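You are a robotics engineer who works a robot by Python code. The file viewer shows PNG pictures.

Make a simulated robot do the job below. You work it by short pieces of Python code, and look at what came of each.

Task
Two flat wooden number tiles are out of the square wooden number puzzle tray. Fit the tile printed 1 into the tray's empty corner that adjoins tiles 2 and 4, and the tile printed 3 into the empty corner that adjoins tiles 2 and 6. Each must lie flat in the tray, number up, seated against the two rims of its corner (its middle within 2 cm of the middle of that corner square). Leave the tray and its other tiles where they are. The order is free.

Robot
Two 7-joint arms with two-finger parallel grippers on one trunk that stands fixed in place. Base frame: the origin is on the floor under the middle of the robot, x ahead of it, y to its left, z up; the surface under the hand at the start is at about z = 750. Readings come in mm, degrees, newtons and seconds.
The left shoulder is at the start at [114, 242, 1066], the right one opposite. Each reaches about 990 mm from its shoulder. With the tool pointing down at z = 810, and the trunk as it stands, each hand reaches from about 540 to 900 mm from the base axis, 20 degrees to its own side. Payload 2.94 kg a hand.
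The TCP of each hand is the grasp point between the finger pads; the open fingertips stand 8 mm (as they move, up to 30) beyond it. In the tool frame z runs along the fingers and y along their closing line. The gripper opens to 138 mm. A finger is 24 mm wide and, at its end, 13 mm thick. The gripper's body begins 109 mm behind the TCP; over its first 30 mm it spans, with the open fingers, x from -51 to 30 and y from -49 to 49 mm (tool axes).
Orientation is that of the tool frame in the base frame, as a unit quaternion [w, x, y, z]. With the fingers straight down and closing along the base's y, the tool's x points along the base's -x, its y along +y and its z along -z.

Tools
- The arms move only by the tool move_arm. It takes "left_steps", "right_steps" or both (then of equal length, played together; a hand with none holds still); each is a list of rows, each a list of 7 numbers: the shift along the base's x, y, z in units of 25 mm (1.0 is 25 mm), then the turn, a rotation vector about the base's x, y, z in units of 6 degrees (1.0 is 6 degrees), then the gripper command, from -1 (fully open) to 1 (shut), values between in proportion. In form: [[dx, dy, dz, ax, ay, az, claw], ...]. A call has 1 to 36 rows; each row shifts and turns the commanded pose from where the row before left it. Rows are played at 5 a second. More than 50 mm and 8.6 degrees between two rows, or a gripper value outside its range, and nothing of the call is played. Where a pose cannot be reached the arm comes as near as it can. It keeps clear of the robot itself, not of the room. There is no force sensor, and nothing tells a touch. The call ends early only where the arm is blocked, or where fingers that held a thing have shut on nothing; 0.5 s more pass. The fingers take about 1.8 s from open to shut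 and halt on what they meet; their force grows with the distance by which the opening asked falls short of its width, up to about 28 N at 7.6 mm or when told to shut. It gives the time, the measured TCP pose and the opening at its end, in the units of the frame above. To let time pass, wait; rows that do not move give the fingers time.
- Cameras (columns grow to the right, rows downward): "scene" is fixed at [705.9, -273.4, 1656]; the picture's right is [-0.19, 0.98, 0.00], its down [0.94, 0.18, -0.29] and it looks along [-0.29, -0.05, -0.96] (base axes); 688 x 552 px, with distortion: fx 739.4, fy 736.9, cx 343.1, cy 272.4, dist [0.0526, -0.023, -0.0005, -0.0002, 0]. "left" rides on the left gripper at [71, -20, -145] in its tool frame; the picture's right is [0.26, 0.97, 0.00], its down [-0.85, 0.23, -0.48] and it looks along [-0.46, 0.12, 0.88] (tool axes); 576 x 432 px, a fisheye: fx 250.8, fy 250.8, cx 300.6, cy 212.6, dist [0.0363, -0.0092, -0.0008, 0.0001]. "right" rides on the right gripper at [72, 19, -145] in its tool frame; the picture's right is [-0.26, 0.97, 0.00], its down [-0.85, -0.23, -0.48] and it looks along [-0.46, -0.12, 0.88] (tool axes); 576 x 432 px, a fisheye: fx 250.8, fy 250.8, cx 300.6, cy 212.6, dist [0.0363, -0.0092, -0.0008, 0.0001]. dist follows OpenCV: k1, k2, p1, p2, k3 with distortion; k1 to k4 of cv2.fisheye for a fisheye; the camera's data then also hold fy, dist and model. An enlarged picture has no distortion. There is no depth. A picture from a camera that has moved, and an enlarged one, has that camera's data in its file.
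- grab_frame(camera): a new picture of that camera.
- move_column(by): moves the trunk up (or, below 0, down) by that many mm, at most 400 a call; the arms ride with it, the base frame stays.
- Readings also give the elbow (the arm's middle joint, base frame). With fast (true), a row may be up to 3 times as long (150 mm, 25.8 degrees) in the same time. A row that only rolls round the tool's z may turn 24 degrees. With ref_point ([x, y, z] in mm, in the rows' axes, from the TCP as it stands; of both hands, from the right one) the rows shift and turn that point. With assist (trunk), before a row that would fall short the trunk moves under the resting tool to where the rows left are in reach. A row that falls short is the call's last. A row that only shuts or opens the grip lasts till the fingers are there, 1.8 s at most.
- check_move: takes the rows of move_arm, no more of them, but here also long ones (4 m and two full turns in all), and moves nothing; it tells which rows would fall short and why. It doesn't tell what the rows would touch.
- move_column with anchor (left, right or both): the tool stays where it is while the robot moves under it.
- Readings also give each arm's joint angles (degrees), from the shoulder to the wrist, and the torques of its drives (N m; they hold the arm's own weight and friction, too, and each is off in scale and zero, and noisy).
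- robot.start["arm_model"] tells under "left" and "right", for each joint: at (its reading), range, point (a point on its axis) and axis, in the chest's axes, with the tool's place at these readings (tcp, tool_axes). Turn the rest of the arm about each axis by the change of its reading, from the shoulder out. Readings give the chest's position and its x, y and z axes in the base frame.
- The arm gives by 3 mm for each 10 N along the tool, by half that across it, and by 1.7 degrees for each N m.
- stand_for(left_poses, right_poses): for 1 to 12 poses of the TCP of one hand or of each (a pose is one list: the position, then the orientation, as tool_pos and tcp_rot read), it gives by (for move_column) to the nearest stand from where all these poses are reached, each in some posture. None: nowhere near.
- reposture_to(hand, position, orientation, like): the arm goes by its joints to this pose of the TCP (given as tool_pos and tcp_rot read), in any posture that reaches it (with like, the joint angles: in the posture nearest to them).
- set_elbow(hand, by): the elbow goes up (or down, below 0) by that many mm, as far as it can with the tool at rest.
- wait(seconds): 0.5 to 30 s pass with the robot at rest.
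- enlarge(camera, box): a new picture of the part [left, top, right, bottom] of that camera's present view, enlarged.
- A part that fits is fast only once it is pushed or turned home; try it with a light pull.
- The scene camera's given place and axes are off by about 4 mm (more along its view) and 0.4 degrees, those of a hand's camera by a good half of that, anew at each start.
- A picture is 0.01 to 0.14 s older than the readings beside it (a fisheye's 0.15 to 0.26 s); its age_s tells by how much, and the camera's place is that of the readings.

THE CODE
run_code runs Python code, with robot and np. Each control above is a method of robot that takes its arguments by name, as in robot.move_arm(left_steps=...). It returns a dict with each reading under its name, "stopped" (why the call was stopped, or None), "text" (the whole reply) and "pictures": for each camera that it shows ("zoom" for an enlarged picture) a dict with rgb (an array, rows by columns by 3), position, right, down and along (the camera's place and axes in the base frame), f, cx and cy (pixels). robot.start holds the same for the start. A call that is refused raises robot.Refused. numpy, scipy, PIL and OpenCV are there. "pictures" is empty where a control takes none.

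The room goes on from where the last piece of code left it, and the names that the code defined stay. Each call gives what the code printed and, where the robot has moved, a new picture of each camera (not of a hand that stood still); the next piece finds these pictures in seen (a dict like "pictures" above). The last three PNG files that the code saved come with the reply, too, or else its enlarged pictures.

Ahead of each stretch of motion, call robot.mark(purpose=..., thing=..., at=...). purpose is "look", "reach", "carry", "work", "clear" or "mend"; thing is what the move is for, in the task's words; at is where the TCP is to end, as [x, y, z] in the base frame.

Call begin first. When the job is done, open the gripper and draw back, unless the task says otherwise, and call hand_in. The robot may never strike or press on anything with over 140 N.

Request:
begin()

```text
The code runs in /workdir/runs/start0.
t: 0.0
left_tool_pos: [508.4, -43.7, 942.0]
left_tcp_rot: [0.001, 0.0, 1.0, 0.0]
left_grip_width: 138.2
left_joint angles: [93.1, 29.2, -46.4, 113.8, 96.5, -114.9, 103.6]
left_joint torques: [17.51, 5.76, 7.92, -3.37, -1.05, -0.08, -0.1]
left_elbow: [487.8, 284.5, 1049.6]
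right_tool_pos: [455.8, -471.5, 947.9]
right_tcp_rot: [0.0, 0.0, 1.0, 0.001]
right_grip_width: 138.1
right_joint angles: [31.6, 124.1, -14.0, 124.0, 122.0, -78.8, 30.0]
right_joint torques: [11.76, 15.74, 9.18, -9.19, -1.53, 0.17, 0.16]
right_elbow: [112.4, -564.0, 1255.3]
trunk travel left (down, up): [-223.0, 511.0]
chest position: [69.2, -0.1, 1051.7]
chest axes: [[0.9814, 0.0001, -0.1919], [0.0, 1.0, 0.0003], [0.1919, -0.0003, 0.9814]]
at 0 s; pictures: scene, right, left
```

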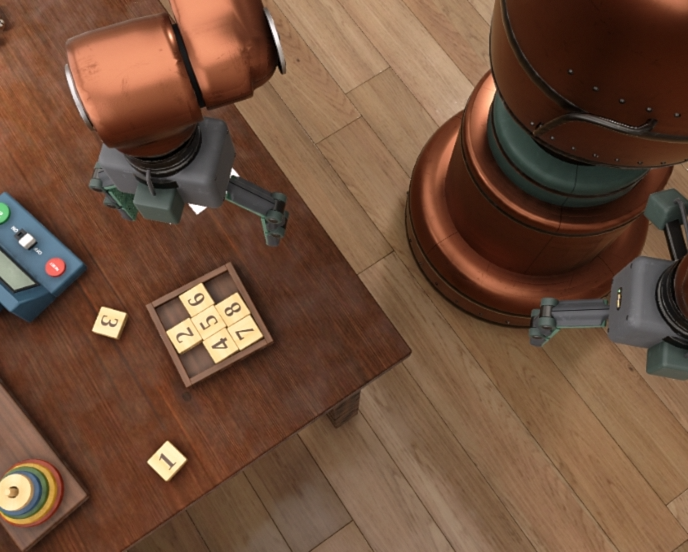

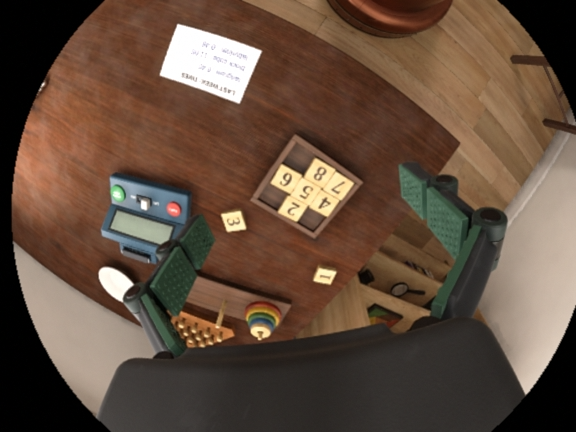

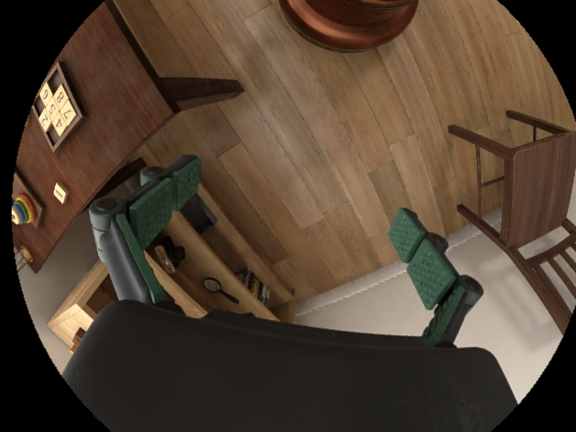

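```python
import cv2
from PIL import Image
S=robot.start
print(S.keys())
for k,p in S['pictures'].items():
    print(k,{a:b for a,b in p.items() if a!='rgb'})
print(S['arm_model'])
z1=robot.enlarge(camera='scene',box=[135,250,285,400])['pictures']['zoom']
z2=robot.enlarge(camera='scene',box=[60,275,160,375])['pictures']['zoom']
z3=robot.enlarge(camera='scene',box=[117,410,217,510])['pictures']['zoom']
for z in (z1,z2,z3): print(z['rgb'].shape,{a:b for a,b in z.items() if a!='rgb'})
```

```text
dict_keys(['stopped', 'text', 't', 'left_tool_pos', 'left_tcp_rot', 'left_grip_width', 'left_joint angles', 'left_joint torques', 'left_elbow', 'right_tool_pos', 'right_tcp_rot', 'right_grip_width', 'right_joint angles', 'right_joint torques', 'right_elbow', 'trunk travel left (down, up)', 'chest position', 'chest axes', 'pictures', 'arm_model'])
scene {'position': array([ 705.9, -273.4, 1656. ]), 'right': array([-0.1854,  0.9827,  0.    ]), 'down': array([ 0.9396,  0.1773, -0.2927]), 'along': array([-0.2876, -0.0543, -0.9562]), 'f': 739.4, 'cx': 343.1, 'cy': 272.4, 'fy': 736.9, 'dist': array([ 0.0526, -0.023 , -0.0005, -0.0002,  0.    ]), 'model': 'radial', 'age_s': 0.045}
right {'position': array([ 384.4, -451.2, 1093.5]), 'right': array([0.2606, 0.9655, 0.001 ]), 'down': array([ 0.8492, -0.2297,  0.4755]), 'along': array([ 0.4593, -0.1231, -0.8797]), 'f': 250.8, 'cx': 300.6, 'cy': 212.6, 'fy': 250.8, 'dist': array([ 0.0363, -0.0092, -0.0008,  0.0001]), 'model': 'fisheye', 'age_s': 0.231}
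left {'position': array([ 437.1,  -62.8, 1086.1]), 'right': array([-2.636e-01,  9.647e-01,  2.000e-04]), 'down': array([0.8484, 0.2317, 0.476 ]), 'along': array([ 0.459 ,  0.1256, -0.8795]), 'f': 250.8, 'cx': 300.6, 'cy': 212.6, 'fy': 250.8, 'dist': array([ 0.0363, -0.0092, -0.0008,  0.0001]), 'model': 'fisheye', 'age_s': 0.191}
{'left': {'at': [93.13, 29.23, -46.37, 113.77, 96.47, -114.93, 103.61], 'range': [[-66.0, 170.0], [-23.0, 147.0], [-147.0, 147.0], [2.0, 144.0], [-164.0, 164.0], [-115.0, 115.0], [-172.0, 172.0]], 'point': [[19.6, 175.3, 0.0], [41.4, 242.4, 22.0], [151.1, 263.0, 34.7], [410.6, 283.2, 78.8], [408.3, 179.8, 129.2], [402.5, -42.7, 229.0], [413.1, -42.8, 175.0]], 'axis': [[0.0, -0.9554, -0.2952], [-0.0549, -0.2948, 0.954], [-0.9765, -0.1835, -0.1129], [0.1835, -0.4338, -0.8821], [0.2903, 0.8813, -0.373], [-0.9539, 0.2353, -0.1865], [-0.1918, 0.0003, 0.9814]], 'slides': [False, False, False, False, False, False, False], 'tcp': [451.8, -42.8, -23.2], 'tool_axes': [[-0.9814, -0.0001, -0.1918], [0.0, 1.0, -0.0003], [0.1918, -0.0003, -0.9814]]}, 'right': {'at': [31.56, 124.12, -14.04, 124.05, 121.96, -78.79, 29.99], 'range': [[-66.0, 170.0], [-23.0, 147.0], [-147.0, 147.0], [2.0, 144.0], [-164.0, 164.0], [-115.0, 115.0], [-172.0, 172.0]], 'point': [[19.6, -174.6, 0.1], [31.0, -247.6, 3.3], [13.9, -342.0, 61.7], [3.9, -561.5, 208.0], [113.0, -528.8, 224.2], [349.8, -470.3, 223.9], [360.4, -470.3, 169.9]], 'axis': [[-0.0002, -0.9552, 0.2958], [-0.8519, -0.1548, -0.5003], [-0.1527, -0.8404, 0.52], [-0.2793, 0.5415, 0.793], [0.871, 0.4905, -0.0282], [0.4908, -0.8659, 0.0967], [0.192, -0.0008, -0.9814]], 'slides': [False, False, False, False, False, False, False], 'tcp': [399.2, -470.5, -28.3], 'tool_axes': [[-0.9814, -0.0004, -0.192], [-0.0002, 1.0, -0.0008],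 [0.192, -0.0008, -0.9814]]}}
(548, 688, 3) {'position': array([ 705.9, -273.4, 1656. ]), 'right': array([-0.1854,  0.9827,  0.    ]), 'down': array([ 0.9396,  0.1773, -0.2927]), 'along': array([-0.2876, -0.0543, -0.9562]), 'f': 2695.6, 'cx': 827.4, 'cy': 81.8, 'age_s': 0.045}
(548, 688, 3) {'position': array([ 705.9, -273.4, 1656. ]), 'right': array([-0.1854,  0.9827,  0.    ]), 'down': array([ 0.9396,  0.1773, -0.2927]), 'along': array([-0.2876, -0.0543, -0.9562]), 'f': 4051.1, 'cx': 1613.2, 'cy': -14.4, 'age_s': 0.045}
(548, 688, 3) {'position': array([ 705.9, -273.4, 1656. ]), 'right': array([-0.1854,  0.9827,  0.    ]), 'down': array([ 0.9396,  0.1773, -0.2927]), 'along': array([-0.2876, -0.0543, -0.9562]), 'f': 4061.0, 'cx': 1305.1, 'cy': -754.0, 'age_s': 0.045}
at 0 s; pictures: 002_zoom.png, 003_zoom.png, 004_zoom.png
```

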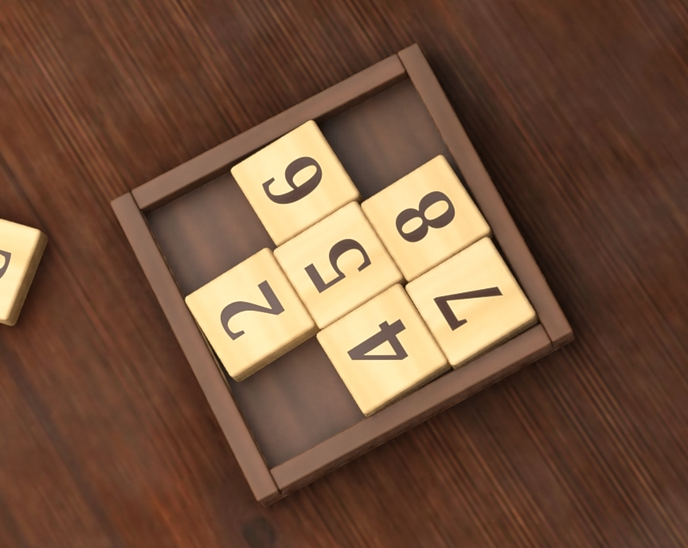

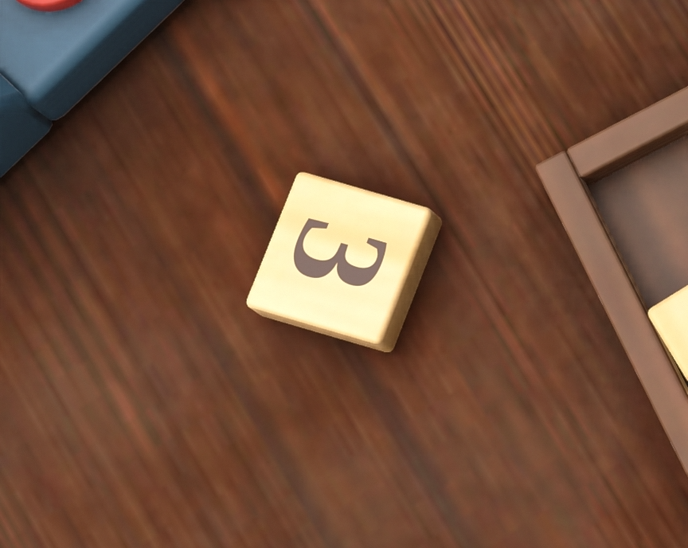

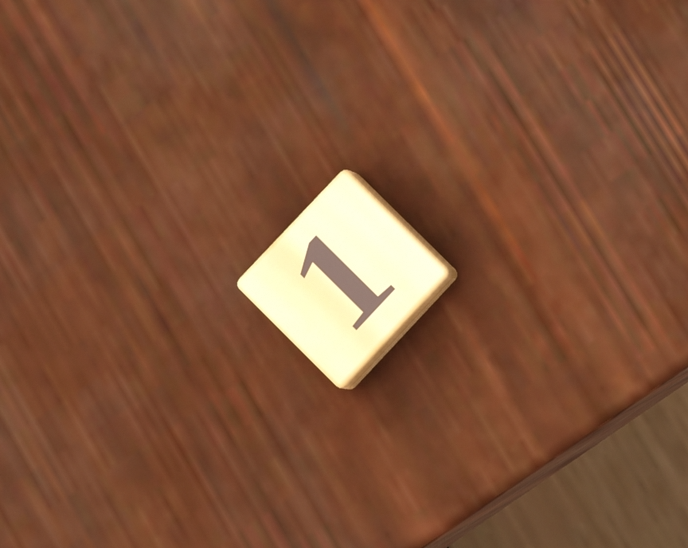

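```python
r1=robot.enlarge(camera='right',box=[240,125,375,245])['pictures']['zoom']
r2=robot.enlarge(camera='right',box=[195,190,275,255])['pictures']['zoom']
r3=robot.enlarge(camera='right',box=[285,245,365,310])['pictures']['zoom']
for z in (r1,r2,r3): print(z['rgb'].shape,{a:b for a,b in z.items() if a!='rgb'})
```

```text
(576, 576, 3) {'position': array([ 384.4, -451.2, 1093.5]), 'right': array([0.2606, 0.9655, 0.001 ]), 'down': array([ 0.8492, -0.2297,  0.4755]), 'along': array([ 0.4593, -0.1231, -0.8797]), 'f': 1006.7, 'cx': 257.1, 'cy': 408.4, 'age_s': 0.231}
(576, 576, 3) {'position': array([ 384.4, -451.2, 1093.5]), 'right': array([0.2606, 0.9655, 0.001 ]), 'down': array([ 0.8492, -0.2297,  0.4755]), 'along': array([ 0.4593, -0.1231, -0.8797]), 'f': 1661.2, 'cx': 745.6, 'cy': 217.5, 'age_s': 0.231}
(576, 576, 3) {'position': array([ 384.4, -451.2, 1093.5]), 'right': array([0.2606, 0.9655, 0.001 ]), 'down': array([ 0.8492, -0.2297,  0.4755]), 'along': array([ 0.4593, -0.1231, -0.8797]), 'f': 1695.6, 'cx': 110.3, 'cy': -174.3, 'age_s': 0.231}
at 0 s; pictures: 005_zoom.png, 006_zoom.png, 007_zoom.png
```

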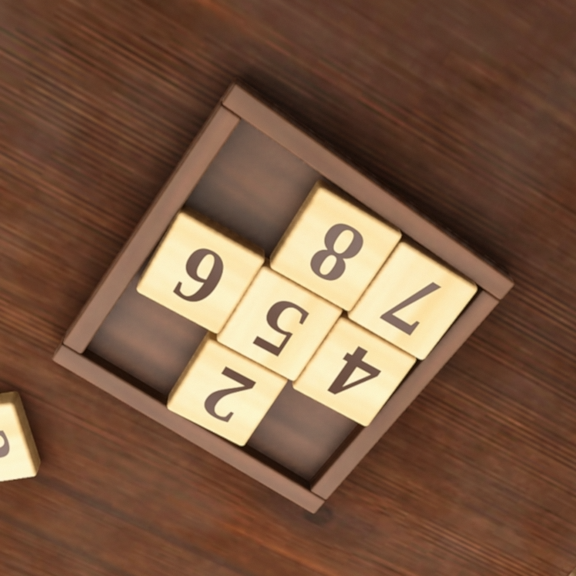

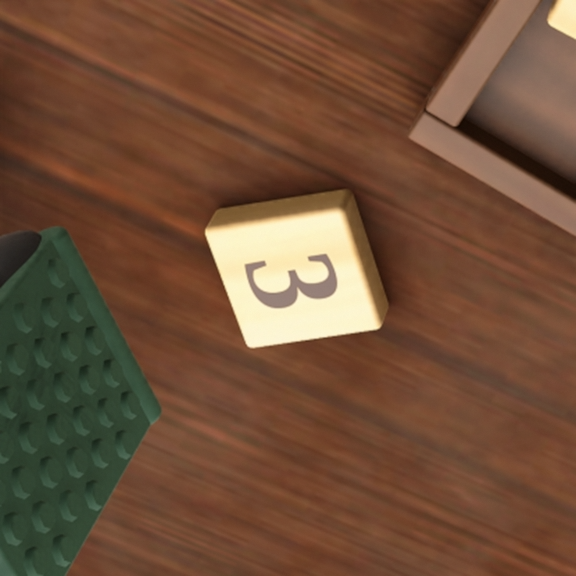

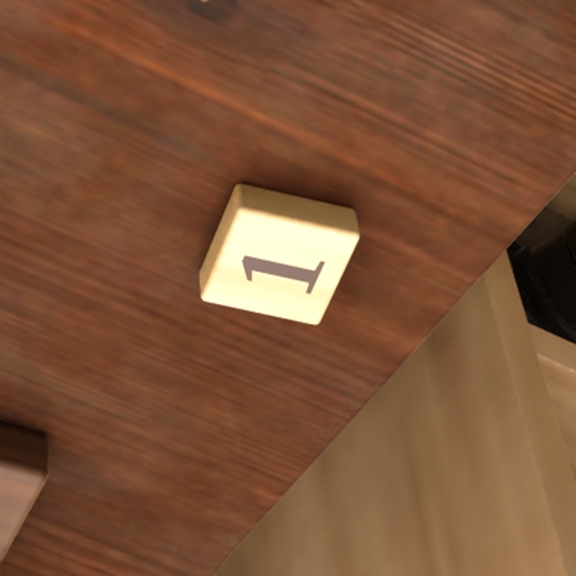

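```python
np.set_printoptions(precision=1,suppress=True,linewidth=150)
def ray(p,uv):
    d=p['along']+p['right']*(uv[0]-p['cx'])/p['f']+p['down']*(uv[1]-p['cy'])/p['f']
    return p['position'],d/np.linalg.norm(d)
def atz(p,uv,z):
    o,d=ray(p,uv); return o+d*(z-o[2])/d[2]
def tri(*obs):
    A=np.zeros((3,3));b=np.zeros(3);rs=[]
    for p,uv in obs:
        o,d=ray(p,uv);M=np.eye(3)-np.outer(d,d);A+=M;b+=M@o;rs.append((M,o))
    X=np.linalg.solve(A,b)
    return X,np.array([np.linalg.norm(M@(X-o)) for M,o in rs])
def proj(p,X):
    d=np.asarray(X,float)-p['position']
    return np.stack([p['cx']+p['f']*(d@p['right'])/(d@p['along']),p['cy']+p['f']*(d@p['down'])/(d@p['along'])],-1)
for n,a,b in [('A',(111,202),(53,357)),('B',(416,43),(234,83)),('C',(573,333),(514,284)),('D',(258,502),(316,513)),
 ('6 out-top',(230,169),(136,288)),('6 out-bot',(313,119),(182,210)),('2 out r',(184,297),(166,407)),('2 out l',(231,378),(243,447)),('4 out top',(364,415),(367,426)),('7 out',(537,315),(478,287)),('8 out',(443,154),(319,185)),('5/2/4',(319,329),(293,380)),('5/2/6',(273,249),(216,337))]:
    print(n,*tri((z1,a),(r1,b)))
print('3')
for a,b in [((299,171),(205,230)),((432,208),(343,206)),((381,345),(383,328)),((245,304),(247,349))]:
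    print(*tri((z2,a),(r2,b)))
print('3 bottom',*tri((z2,(442,220)),(r2,(350,189))))
print('1')
for a,b in [((346,167),(239,206)),((451,271),(360,235)),((342,390),(319,326)),((235,285),(200,299))]:
    print(*tri((z3,a),(r3,b)))
print('knot',*tri((z1,(258,531)),(r1,(318,515))))
```

```text
A [ 522.  -564.3  750.1] [3.3 3.3]
B [ 444.6 -473.6  742.4] [1.8 1.8]
C [ 538.1 -394.7  749.7] [1.1 1.1]
D [ 614.3 -486.4  753.5] [1.9 1.9]
6 out-top [ 503.4 -525.9  750.7] [2.7 2.7]
6 out-bot [ 480.2 -501.9  749.2] [2.4 2.4]
2 out r [ 551.1 -529.1  754.7] [2.9 2.9]
2 out l [ 575.5 -505.8  755.2] [2.5 2.5]
4 out top [ 579.5 -458.   754.4] [1.7 1.7]
7 out [ 534.8 -407.8  752.3] [1.1 1.1]
8 out [ 484.3 -453.9  748.3] [1.9 1.9]
5/2/4 [ 553.3 -480.6  753.1] [2. 2.]
5/2/6 [ 528.9 -503.4  752.5] [2.4 2.4]
3
[ 532.9 -617.9  751.9] [4. 4.]
[ 535.8 -585.5  750.3] [3.5 3.5]
[ 569.2 -588.1  751.3] [3.7 3.7]
[ 565.6 -621.   752.9] [4.1 4.1]
3 bottom [ 536.3 -586.   740.4] [3.7 3.7]
1
[ 679.  -493.4  752.5] [2.5 2.5]
[ 696.2 -465.2  753.2] [2.3 2.3]
[ 724.5 -482.   753.8] [2.3 2.3]
[ 707.5 -510.7  752.8] [2.6 2.6]
knot [ 622.7 -486.7  742.8] [2.2 2.2]
at 0 s; pictures: none, as the robot has not moved
```

```python
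from scipy.spatial.transform import Rotation as Rot
def zoom(cam,box): return robot.enlarge(camera=cam,box=[int(round(b)) for b in box])['pictures']['zoom']
def ortho(p,c,yaw,z,half,res=0.2):
    # picture up = direction yaw
    n=int(2*half/res); a=np.radians(yaw); up=np.array([np.cos(a),np.sin(a),0]); rt=np.array([np.sin(a),-np.cos(a),0])
    g=(np.arange(n)-n/2)*res
    X=np.array([c[0],c[1],z])+g[None,:,None]*rt-g[:,None,None]*up
    uv=proj(p,X).astype(np.float32)
    return cv2.remap(p['rgb'],uv[...,0],uv[...,1],cv2.INTER_CUBIC)
V0=dict(state=S,tray=r1,t3=r2,t1=r3)
V0['wide']=zoom('right',[170,90,390,310])
V0['p3']=zoom('right',[235,155,315,235])
V0['p1']=zoom('right',[272,175,352,255])
o1=ortho(z1,(530,-478),-48.5,752,75); o2=ortho(r1,(530,-480),-48.5,752,75)
Image.fromarray(np.hstack([o1,o2])).save('o.png')
Image.fromarray(np.hstack([V0['p3']['rgb'],V0['p1']['rgb']])).save('o2.png')
def rows_to(d,yaw,claw): return [d[0]/25,d[1]/25,d[2]/25,0,0,yaw/6,claw]
P0=np.array(S['right_tool_pos'])
way=[((551,-603,830),-5),((551,-603,775),-5),((551,-603,815),-5),((527,-535,815),-138.5),((527,-535,780),-138.5),((527,-535,820),-138.5),((702,-488,820),-121.4),((702,-488,775),-121.4),((702,-488,815),-121.4),((580,-483,815),-48.5),((580,-483,780),-48.5)]
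rows=[];p=P0;y=0
for q,yy in way:
    rows.append(rows_to(np.array(q)-p,yy-y,0));p=np.array(q);y=yy
print(robot.check_move(right_steps=rows)['text'])
```

```text
every row is in reach
at 0 s; pictures: scene, o.png, o2.png
```

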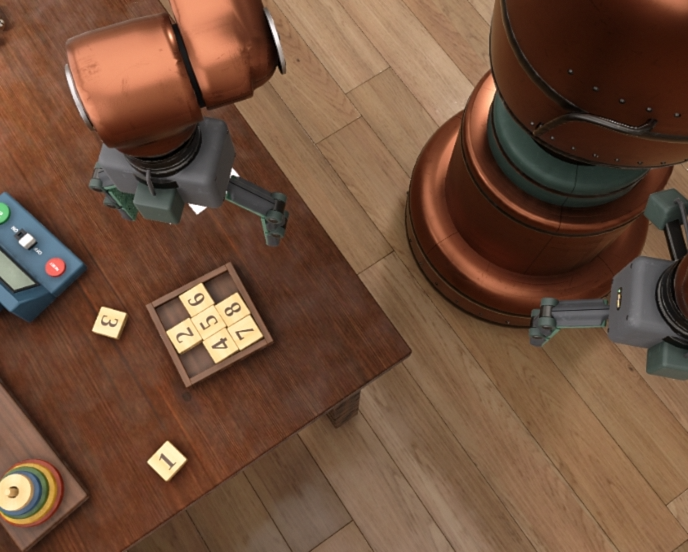

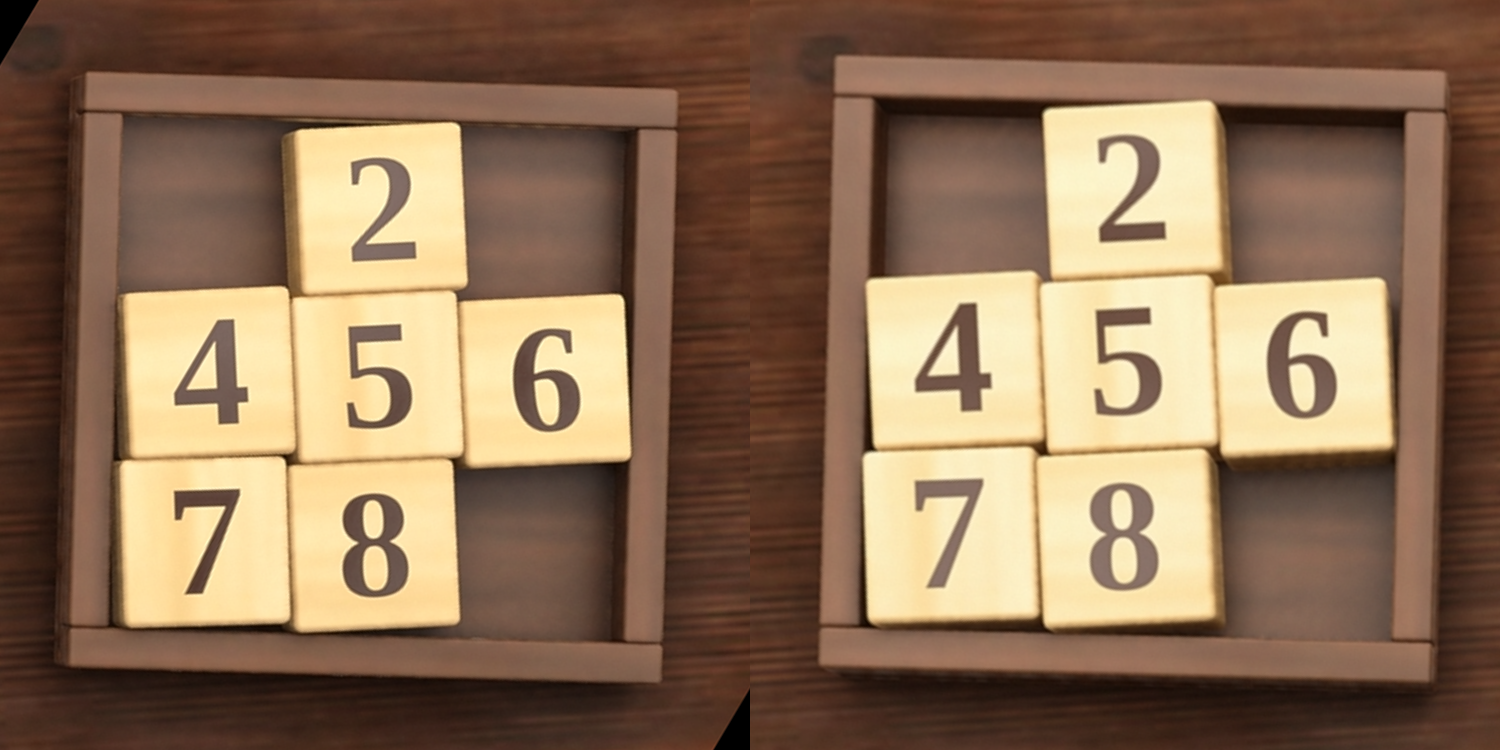

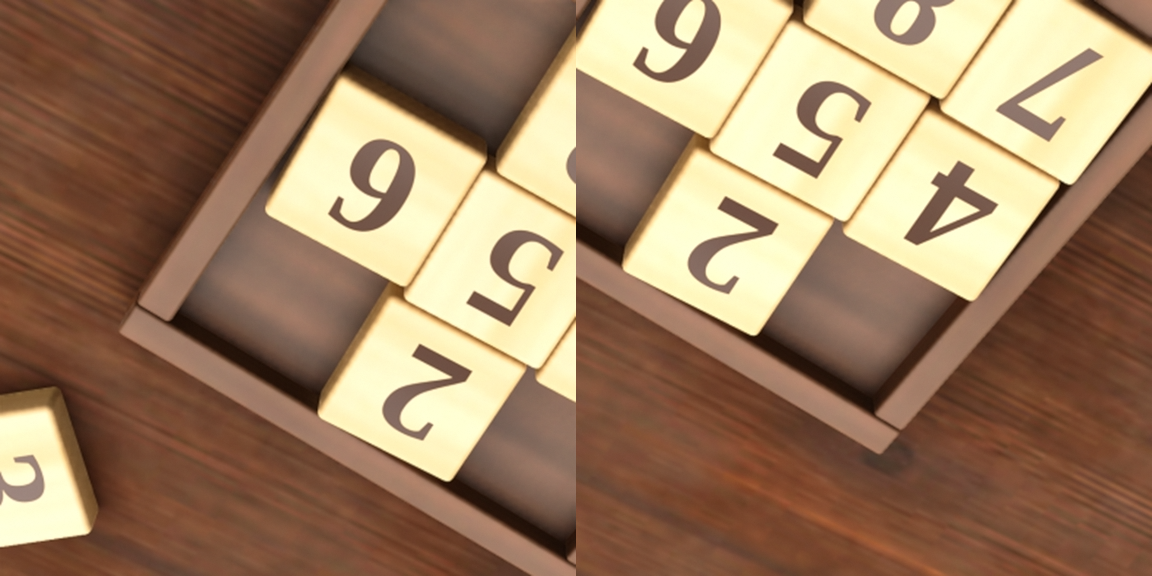

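```python
zs=zoom('scene',[0,180,200,380]); zr=zoom('right',[90,150,260,290])
zf=zoom('scene',[80,100,300,260])
```

```text
at 0 s; pictures: 013_zoom.png, 014_zoom.png, 015_zoom.png
```

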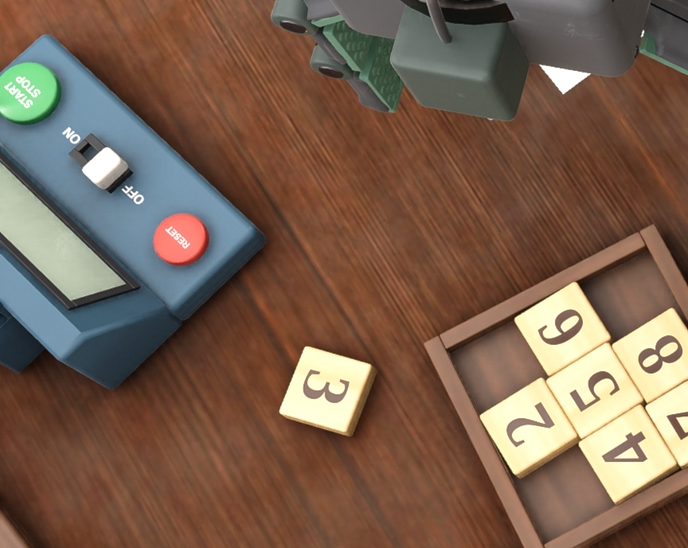

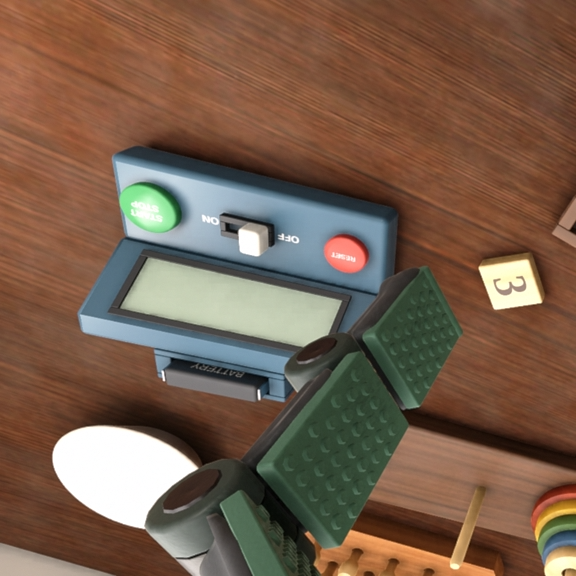

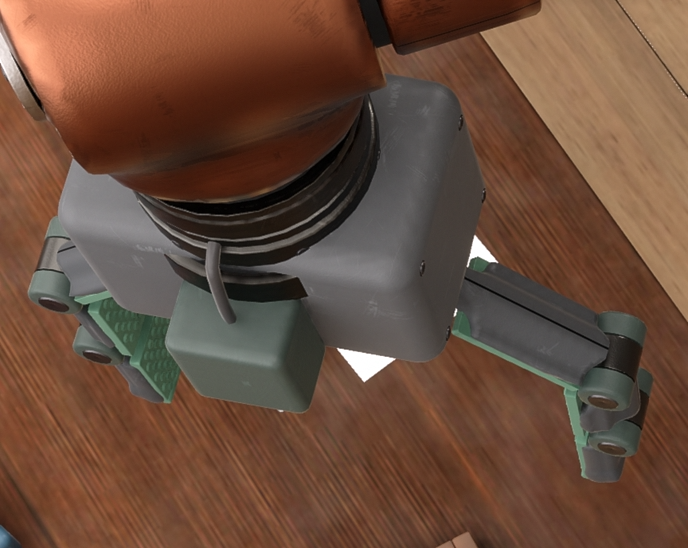

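```python
print('reset',*tri((zs,(180,238)),(zr,(345,255))))
print('corner',*tri((zs,(258,232)),(zr,(392,212))))
for uv in [(266,240),(183,320),(112,389)]: print(atz(zs,uv,742))
def toolR(st):
    q=st['right_tcp_rot']; return Rot.from_quat([q[1],q[2],q[3],q[0]]).as_matrix()
def totool(st,X): return (np.asarray(X)-np.array(st['right_tool_pos']))@toolR(st)
# fingertip corners in hand cam (r2): pad tip edge
for uv in [(65,230),(161,412)]:
    o,d=ray(r2,uv); o=totool(S,o); d=d@toolR(S)
    print(o, o+d*(-69-o[1])/d[1])
print(S['right_tcp_rot'],S['right_tool_pos'])
for z in (750,755,760):
    c=[atz(r2,b,z) for b in [(205,230),(343,206),(383,328),(247,349)]]
    c2=[atz(z2,b,z) for b in [(299,171),(432,208),(381,345),(245,304)]]
    print(z,np.mean(c,0),np.mean(c2,0),np.array([np.linalg.norm(c[i]-c[i-1]) for i in range(4)]),np.array([np.linalg.norm(c2[i]-c2[i-1]) for i in range(4)]))
o1=ortho(z2,(550,-603),85,755,30,0.1); o2=ortho(r2,(550,-603),85,755,30,0.1)
o3=ortho(z3,(700,-488),-121.4,755,30,0.1); o4=ortho(r3,(700,-488),-121.4,755,30,0.1)
Image.fromarray(np.vstack([np.hstack([o1,o2]),np.hstack([o3,o4])])).save('o.png')
```

```text
reset [ 496.7 -682.2  770.9] [4.9 4.9]
corner [ 483.5 -654.7  751.4] [3.4 3.4]
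[ 485.7 -650.2  742. ]
[ 530.7 -677.2  742. ]
[ 568.6 -699.7  742. ]
[  71.4   20.6 -145.6] [  9.8 -69.    4.7]
[  71.4   20.6 -145.6] [-13.7 -69.    4.6]
[0.0, 0.0, 1.0, 0.001] [455.8, -471.5, 947.9]
750 [ 551.8 -608.1  750. ] [ 551.4 -599.7  750. ] [33.7 33.9 34.2 34.5] [32.7 32.6 33.3 33.3]
755 [ 549.4 -605.8  755. ] [ 552.2 -597.9  755. ] [33.2 33.4 33.7 34. ] [32.5 32.5 33.1 33.1]
760 [ 546.9 -603.5  760. ] [ 553.1 -596.1  760. ] [32.8 32.9 33.2 33.5] [32.3 32.3 32.9 32.9]
at 0 s; pictures: o.png
```

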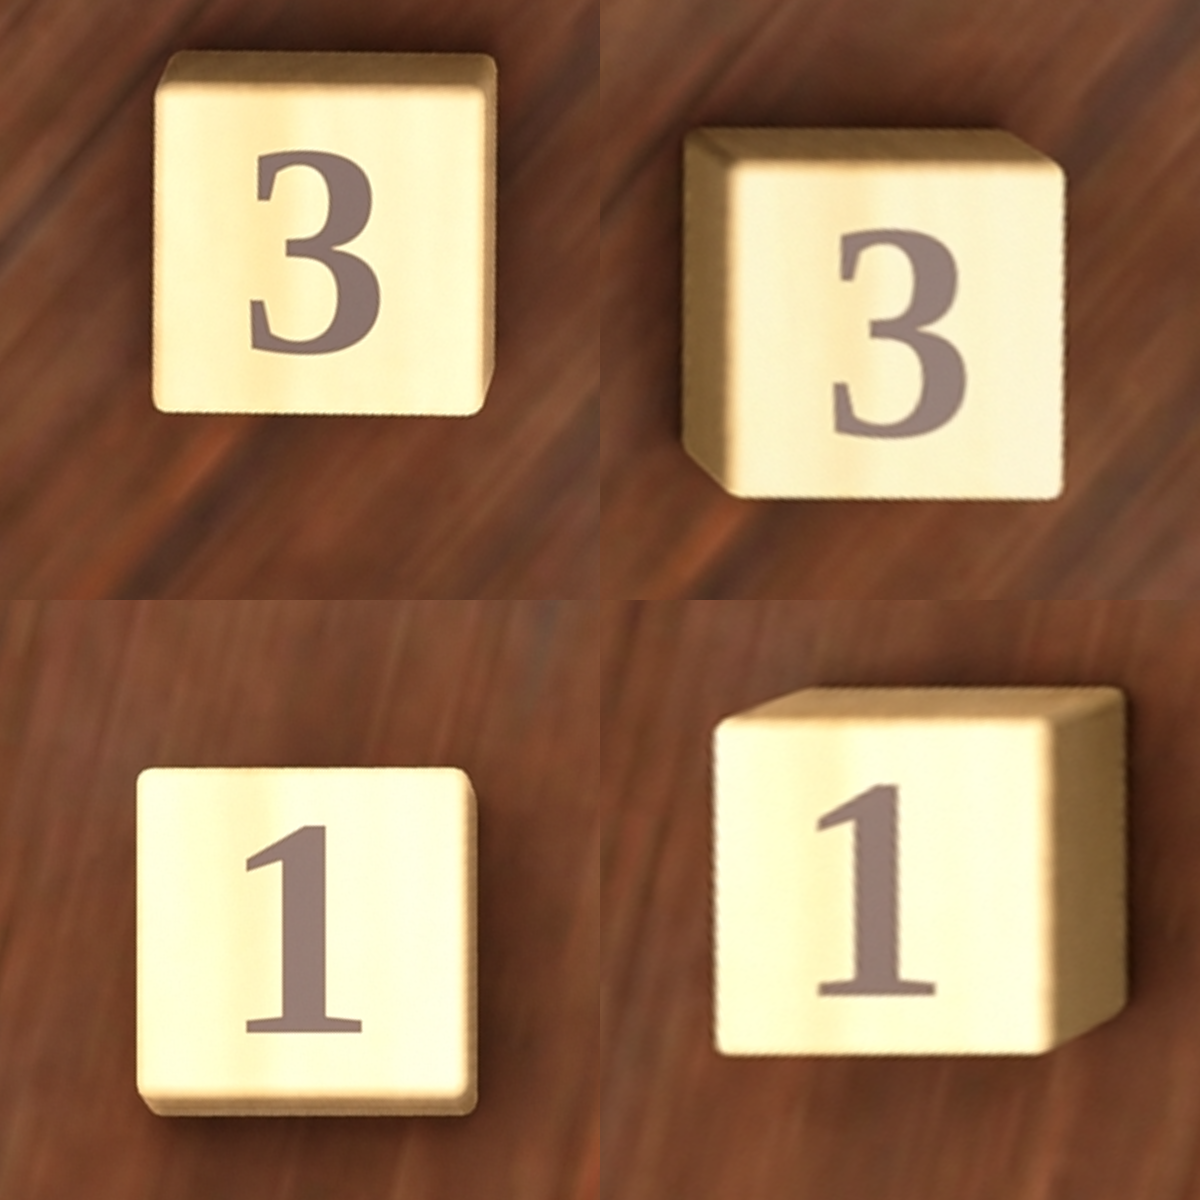

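```python
RD=np.diag([-1.,1,-1])
def Rz(a): return Rot.from_euler('z',a,degrees=True).as_matrix()
st=S
def claw(w): return float(np.clip(1-2*w/138.1,-1,1))
def ease(n):
    t=np.linspace(0,1,n+1); return t*t*(3-2*t)
def mkrows(Ps,Rs,cl):
    rows=[]
    for i in range(1,len(Ps)):
        d=(Ps[i]-Ps[i-1])/25; a=np.degrees(Rot.from_matrix(Rs[i]@Rs[i-1].T).as_rotvec())/6
        rows.append([*map(float,d),*map(float,a),float(cl if np.isscalar(cl) else cl[i-1])])
    return rows
def line(P,R,cl,n):
    p0=np.array(st['right_tool_pos']);R0=toolR(st);rv=Rot.from_matrix(R@R0.T).as_rotvec();s=ease(n)
    return mkrows([p0+(np.array(P)-p0)*k for k in s],[Rot.from_rotvec(rv*k).as_matrix()@R0 for k in s],cl)
def play(rows):
    global st
    st=robot.move_arm(right_steps=rows)
    e=Rot.from_matrix(toolR(st)@RD.T).as_euler('ZYX',degrees=True)
    print('t',st['t'],'stopped',st['stopped'],'pos',st['right_tool_pos'],'ypr',[round(float(x),2) for x in e],'w',st['right_grip_width'],'\n q',st['right_joint angles'],'\n tau',st['right_joint torques'])
    return st
robot.mark(purpose='reach',thing='tile printed 3',at=[550,-604,825])
play(line([550,-604,825],Rz(-5.3)@RD,claw(48),10))
```

```text
t 3.0 stopped None pos [551.1, -604.0, 825.2] ypr [-5.39, -0.02, -0.34] w 48.5 
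 q [33.3, 91.4, -17.9, 97.9, 92.2, -92.6, 22.5] 
 tau [17.12, 21.86, 11.88, -3.36, -1.56, 0.24, 0.15]
at 3 s; pictures: scene, right
```

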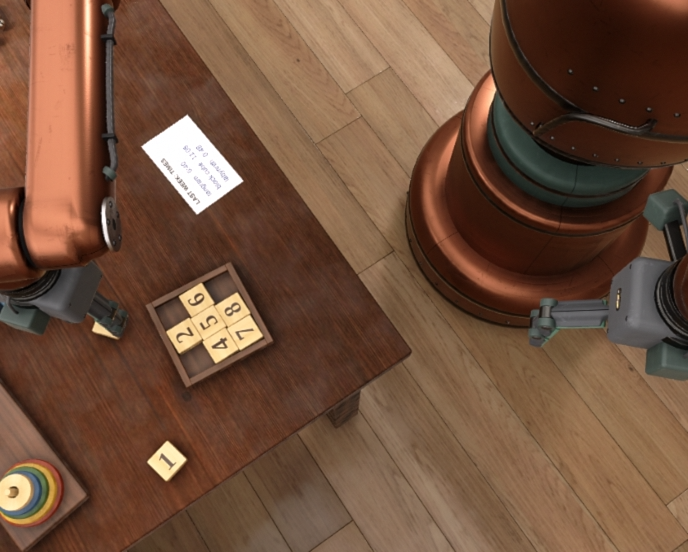

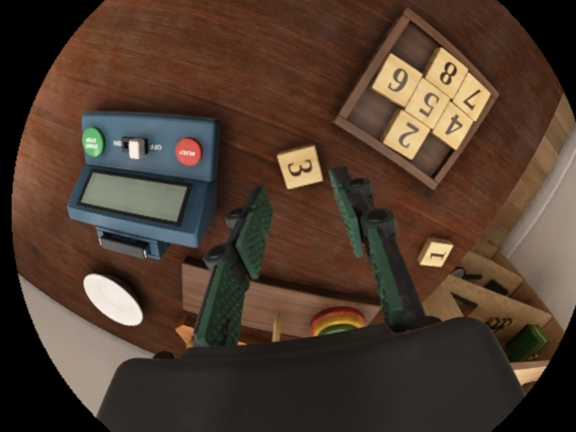

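```python
V1=dict(state=st)
V1['wide']=zoom('right',[200,10,440,250])
V1['t1']=zoom('right',[400,218,470,288])
V1['p3']=zoom('right',[330,65,425,160])
V1['p1']=zoom('right',[385,105,475,195])
V1['stray']=zoom('scene',[140,258,280,392])
V1['sp3']=zoom('scene',[135,268,235,358])
V1['sp1']=zoom('scene',[150,305,250,395])
V1['sf']=zoom('scene',[50,265,160,355])
V1['tray']=zoom('right',[325,5,505,195])
V1['t3']=zoom('right',[245,125,365,245])
```

```text
at 3 s; pictures: 025_zoom.png, 026_zoom.png, 027_zoom.png
```

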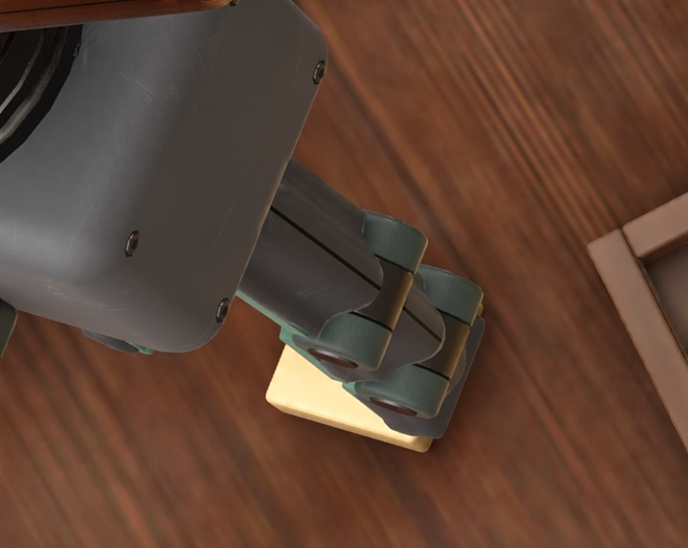

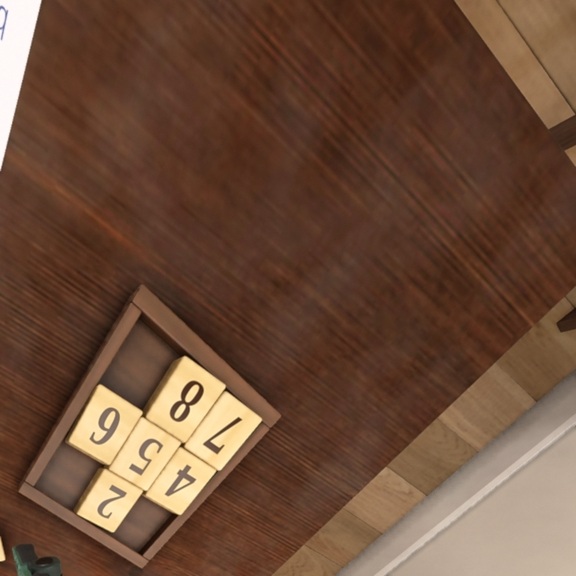

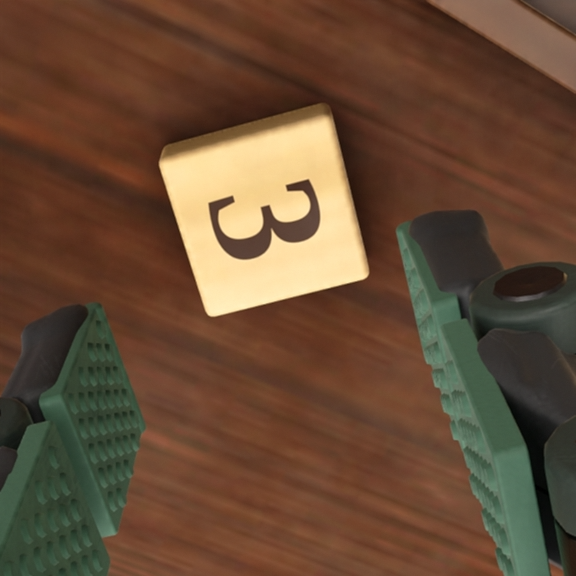

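```python
from scipy.optimize import least_squares
from scipy import ndimage as ndi
def camR(p):
    M=np.stack([p['right'],p['down'],p['along']],1); U,_,Vt=np.linalg.svd(M); return U@Vt
CAL=dict(hand=np.zeros(6),scene=np.zeros(6),view={},zt=742.)
def tag(p,view): p['view']=view; p['R0']=camR(p); return p
def pose(p,C=None):
    C=C or CAL
    if p['view']=='scene': d=C['scene']
    else: d=C['hand']
    R=p['R0']@Rot.from_rotvec(np.radians(d[3:])).as_matrix(); o=p['position']+p['R0']@d[:3]
    if p['view'] in C['view']:
        e=C['view'][p['view']]; E=Rot.from_rotvec(np.radians(e[3:])).as_matrix(); c=np.array(VS[p['view']]['state']['right_tool_pos'])
        R=E@R; o=c+E@(o-c)+e[:3]
    return o,R
def proj(p,X,C=None):
    o,R=pose(p,C); d=(np.asarray(X,float)-o)@R; x=d[...,0]/d[...,2]; y=d[...,1]/d[...,2]
    m=p.get('model')
    if m=='fisheye':
        k=p['dist']; r=np.hypot(x,y)+1e-12; th=np.arctan(r); s=th*(1+k[0]*th**2+k[1]*th**4+k[2]*th**6+k[3]*th**8)/r; x=x*s;y=y*s
    elif m=='radial':
        k=p['dist']; r2_=x*x+y*y; s=1+k[0]*r2_+k[1]*r2_**2
        x,y=x*s+2*k[2]*x*y+k[3]*(r2_+2*x*x), y*s+k[2]*(r2_+2*y*y)+2*k[3]*x*y
    return np.stack([p['cx']+p['f']*x,p['cy']+p.get('fy',p['f'])*y],-1)
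def ray(p,uv,C=None):
    o,R=pose(p,C); uv=np.asarray(uv,float)
    d=np.stack([(uv[...,0]-p['cx'])/p['f'],(uv[...,1]-p['cy'])/p['f'],np.ones(uv.shape[:-1])],-1)@R.T
    return o,d/np.linalg.norm(d,axis=-1,keepdims=True)
def atz(p,uv,z,C=None):
    o,d=ray(p,uv,C); return o+d*((z-o[2])/d[...,2])[...,None]
VS={0:V0,1:V1}
SC=dict(z1=z1,z2=z2,z3=z3,zs=zs)
for k in ['stray','sp3','sp1','sf']: SC[k]=V1.pop(k)
V0['zr']=zr
SC['wide']=zoom('scene',[60,200,400,500])
SC['paper']=zoom('scene',[120,100,300,260])
V1['wide2']=zoom('right',[330,120,500,290])
for p in SC.values(): tag(p,'scene')
def tagall():
    for i,V in VS.items():
        for k,p in V.items():
            if k!='state': tag(p,i)
tagall()
ims=[ortho(p,(560,-530),0,742,200,0.6) for p in (SC['wide'],V0['wide'],V1['wide'],V1['tray'])]
Image.fromarray(np.vstack([np.hstack(ims[:2]),np.hstack(ims[2:])])).save('o.png')
```

```text
at 3 s; pictures: o.png
```

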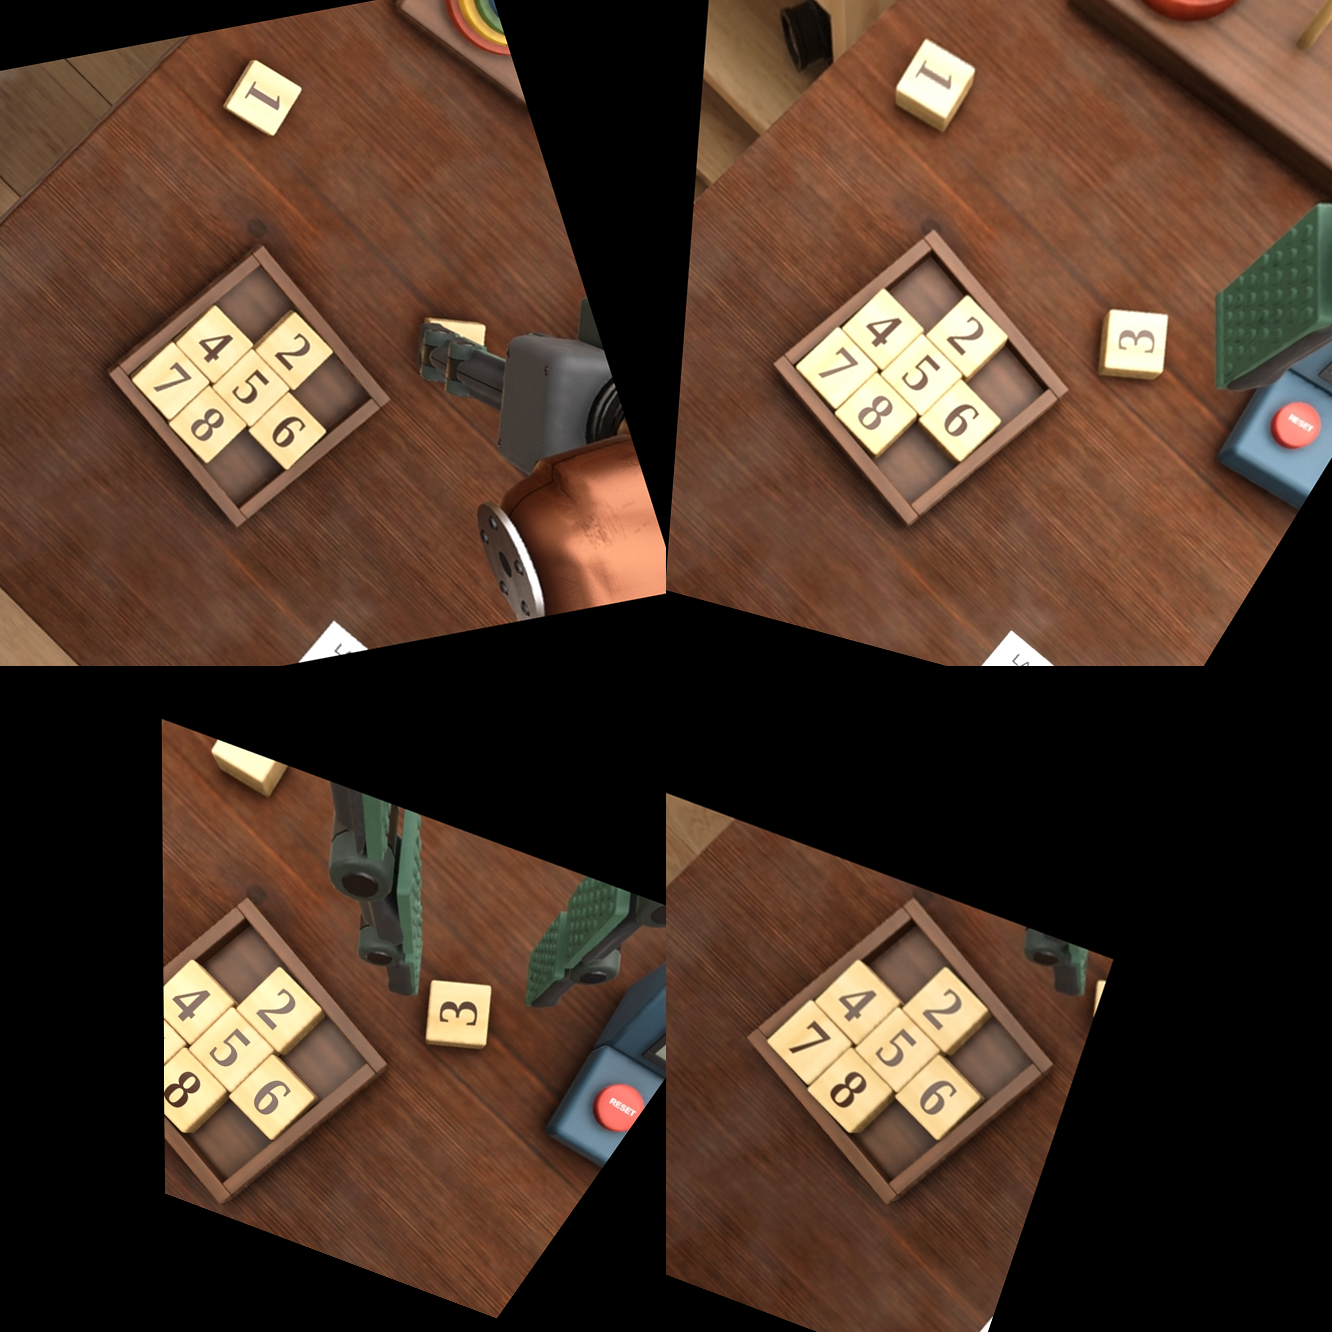

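```python
def patch(p,c,z,half,res):
    n=int(round(2*half/res))+1; g=(np.arange(n)-(n-1)/2)*res
    X=np.zeros((n,n,3));X[...,0]=c[0]+g[None,:];X[...,1]=c[1]+g[:,None];X[...,2]=z
    uv=proj(p,X).astype(np.float32); H,W=p['rgb'].shape[:2]
    ok=(uv[...,0]>1)&(uv[...,0]<W-2)&(uv[...,1]>1)&(uv[...,1]<H-2)
    return cv2.remap(p['rgb'],uv[...,0],uv[...,1],cv2.INTER_LINEAR,borderMode=cv2.BORDER_REPLICATE).astype(np.float32),ok
def inside(p,c,z,h):
    X=np.array([[c[0]+a*h,c[1]+b*h,z] for a in(-1,1) for b in (-1,1)]);o,R=pose(p)
    if ((X-o)@R[:,2]).min()<10: return False
    uv=proj(p,X);H,W=p['rgb'].shape[:2]
    return uv.min()>1 and uv[:,0].max()<W-2 and uv[:,1].max()<H-2
def hp(im,kind,res):
    g=im.mean(2)
    if kind=='table':
        g=np.log(g+5); return cv2.GaussianBlur(g,(0,0),0.45/res)-cv2.GaussianBlur(g,(0,0),2.0/res)
    g=im[...,1]; mx=cv2.dilate(g,np.ones((19,19))); mn=cv2.erode(g,np.ones((19,19)))
    return cv2.GaussianBlur(np.where(mx-mn>45,(g-mn)/(mx-mn+1e-3),1).astype(np.float32),(0,0),0.3/res)
def iswood(im):
    r,g,b=im[...,0],im[...,1],im[...,2]
    return ((r>g*1.2)&(r<190)).mean()>0.997
def scale_of(p,c,z):
    u=proj(p,[[c[0],c[1],z],[c[0]+1,c[1],z],[c[0],c[1]+1,z]]); return np.sqrt(abs(np.linalg.det(u[1:]-u[0])))
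def track(c,z,kind,pics,half,srch,res=0.3,thr=0.75):
    best={}
    for p in pics:
        if not inside(p,c,z,half+1): continue
        im,ok=patch(p,c,z,half,1.0)
        if kind=='table' and not iswood(im): continue
        s=scale_of(p,c,z)
        if p['view'] not in best or s>best[p['view']][0]: best[p['view']]=(s,p)
    if len(best)<2: return None
    L=sorted(best.values(),key=lambda a:-a[0]-(100 if a[1]['view']==0 else 0)); ref=L[0][1]
    m=int(round(3/res)); T=hp(patch(ref,c,z,half+3,res)[0],kind,res)[m:-m,m:-m]
    gy,gx=np.gradient(T); J=np.array([[np.sum(gx*gx),np.sum(gx*gy)],[np.sum(gx*gy),np.sum(gy*gy)]]); w,v=np.linalg.eigh(J); Wt=(v*np.sqrt(w/w.max())).T
    obs=[(ref,proj(ref,[c[0],c[1],z]))]
    for s,p in L[1:]:
        I=hp(patch(p,c,z,half+srch,res)[0],kind,res); M=cv2.matchTemplate(I,T,cv2.TM_CCOEFF_NORMED)
        iy,ix=np.unravel_index(M.argmax(),M.shape)
        if M.max()<thr or min(ix,iy)<1 or max(ix,iy)>M.shape[0]-2: continue
        N=M[iy-1:iy+2,ix-1:ix+2].astype(float); g=np.array([N[1,2]-N[1,0],N[2,1]-N[0,1]])/2; hxy=(N[2,2]+N[0,0]-N[0,2]-N[2,0])/4
        Hs=np.array([[N[1,2]+N[1,0]-2*N[1,1],hxy],[hxy,N[2,1]+N[0,1]-2*N[1,1]]]); dd=-np.linalg.solve(Hs,g)
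        if abs(dd).max()>1.5: continue
        off=(np.array([ix,iy])+dd-(M.shape[0]-1)/2)*res
        obs.append((p,proj(p,[c[0]+off[0],c[1]+off[1],z])))
    return dict(obs=obs,W=Wt) if len(obs)>1 else None
def allpics(views=None):
    L=list(SC.values())+[p for V in VS.values() for k,p in V.items() if k!='state']
    return [p for p in L if views is None or p['view'] in views]
def near_obj(c,m):
    d=(np.array([c[0]-531,c[1]+481,0]))@Rz(-50)
    return max(abs(d[0]),abs(d[1]))<64+m or np.hypot(c[0]-550,c[1]+605)<23+m or np.hypot(c[0]-702,c[1]+490)<26+m
DIG={'2':(r1,(228,394)),'4':(r1,(355,371)),'5':(r1,(281,326)),'6':(r1,(201,275)),'7':(r1,(413,302)),'8':(r1,(336,251)),'3':(r2,(293,280)),'1':(r3,(281,268))}
ZZ=dict(table=742.,tray=756.,loose=753.)
def gettracks(srch,skip={}):
    T=[];pics=allpics()
    for x in range(360,760,24):
        for y in range(-720,-330,24):
            if near_obj((x,y),20): continue
            if (x-640)*0.76+(y+330)*0.65>-25: continue
            if (x-755)*0.82-(y+565)*0.57>-25: continue
            t=track((x,y),ZZ['table'],'table',pics,15,srch)
            if t: t['z']='table';T.append(t)
    for k,(p,uv) in DIG.items():
        zk='loose' if k in '13' else 'tray'
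        t=track(atz(p,uv,ZZ[zk]),ZZ[zk],'digit',[q for q in pics if q['view'] not in skip.get(k,[])],12,srch,thr=0.88)
        if t: t['z']=zk;t['name']=k;t['W']=t['W']*1.5;T.append(t)
    return T
def bundle(T,sp=0.3,sr=0.05):
    global CAL
    views=list(VS); P={}
    for i,t in enumerate(T):
        for p,uv in t['obs']: P.setdefault(id(p),[p,[],[]]); P[id(p)][1].append(i);P[id(p)][2].append(uv)
    idx=np.concatenate([v[1] for v in P.values()]); Ws=np.array([t['W'] for t in T])[idx]; zi=np.array([list(ZZ).index(t['z']) for t in T]); cnt=np.bincount(idx)
    def unpack(x): return dict(hand=x[:6],scene=x[6:12],view={v:x[15+6*i:21+6*i] for i,v in enumerate(views)})
    def res(x,raw=False):
        C=unpack(x); z=x[12:15][zi]
        X=np.concatenate([atz(p,np.array(uv),z[ii],C) for p,ii,uv in P.values()])[:,:2]
        m=np.stack([np.bincount(idx,X[:,k])/cnt for k in (0,1)],1)
        r=np.einsum('nij,nj->ni',Ws,X-m[idx])*(300/(1042-x[12]))
        if raw: return r,m
        r=r.ravel()/0.08; r=np.sign(r)*np.sqrt(4*np.log1p(r*r/4))
        return np.concatenate([r,x[:3]/1.6,x[3:6]/0.18,x[6:9]/[4,4,7],x[9:12]/0.35,(x[15:].reshape(-1,6)/[sp,sp,sp,sr,sr,sr]).ravel()])
    x0=np.concatenate([CAL['hand'],CAL['scene'],list(ZZ.values())]+[CAL['view'].get(v,np.zeros(6)) for v in views])
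    s=least_squares(res,x0,x_scale='jac'); CAL=unpack(s.x)
    for k,z in zip(list(ZZ),s.x[12:15]): ZZ[k]=z
    sd=np.sqrt(np.diag(np.linalg.inv(s.jac.T@s.jac))); r,m=res(s.x,True)
    with np.printoptions(precision=2):
        print('n',len(T),len(idx),'med',np.median(abs(r),0).round(3).tolist(),'hand',CAL['hand'],sd[:6],'\nscene',CAL['scene'],'\nz',s.x[12:15],sd[12:15])
        for v in views: print(v,CAL['view'][v],sum(len(q[1]) for q in P.values() if q[0]['view']==v))
        for t,mm in zip(T,m):
            if 'name' in t: print(t['name'],mm,[p['view'] for p,_ in t['obs']])
T=gettracks(12); bundle(T)
T=gettracks(3); bundle(T)
```

```text
n 119 298 med [0.013, 0.026] hand [ 0.31 -0.48  1.08 -0.09  0.09  0.07] [1.44 1.49 1.52 0.04 0.06 0.1 ] 
scene [-0.95 -0.83 -1.98  0.44 -0.14 -0.02] 
z [751.01 767.35 762.37] [1.7  1.68 1.69]
0 [-0.04  0.05 -0.11 -0.04 -0.03 -0.02] 103
1 [ 0.04 -0.04  0.07  0.05  0.02  0.02] 81
2 [ 546.59 -504.75] [0, 1, 'scene']
4 [ 549.57 -458.08] [0, 1, 'scene']
5 [ 525.43 -479.4 ] [0, 'scene', 1]
6 [ 499.83 -501.07] [0, 1, 'scene']
7 [ 528.63 -432.89] [0, 'scene', 1]
8 [ 503.54 -454.49] [0, 'scene', 1]
3 [ 546.16 -601.78] [0, 1]
1 [ 694.67 -488.2 ] [0, 'scene', 1]
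n 111 282 med [0.009, 0.011] hand [ 0.33 -0.26  0.48 -0.09  0.09  0.08] [1.44 1.49 1.52 0.04 0.06 0.1 ] 
scene [-1.05 -0.78 -2.78  0.46 -0.13 -0.01] 
z [751.63 767.91 762.89] [1.7  1.69 1.69]
0 [-0.05  0.02 -0.09 -0.03 -0.04 -0.02] 97
1 [ 0.05 -0.02  0.07  0.04  0.02  0.01] 77
2 [ 546.53 -504.69] [0, 1, 'scene']
4 [ 549.53 -458.01] [0, 1, 'scene']
5 [ 525.38 -479.32] [0, 'scene', 1]
6 [ 499.72 -501.04] [0, 'scene', 1]
7 [ 528.59 -432.82] [0, 'scene', 1]
8 [ 503.47 -454.44] [0, 'scene', 1]
3 [ 546.09 -601.73] [0, 1]
1 [ 694.69 -488.17] [0, 1, 'scene']
at 3 s; pictures: none, as the robot has not moved
```

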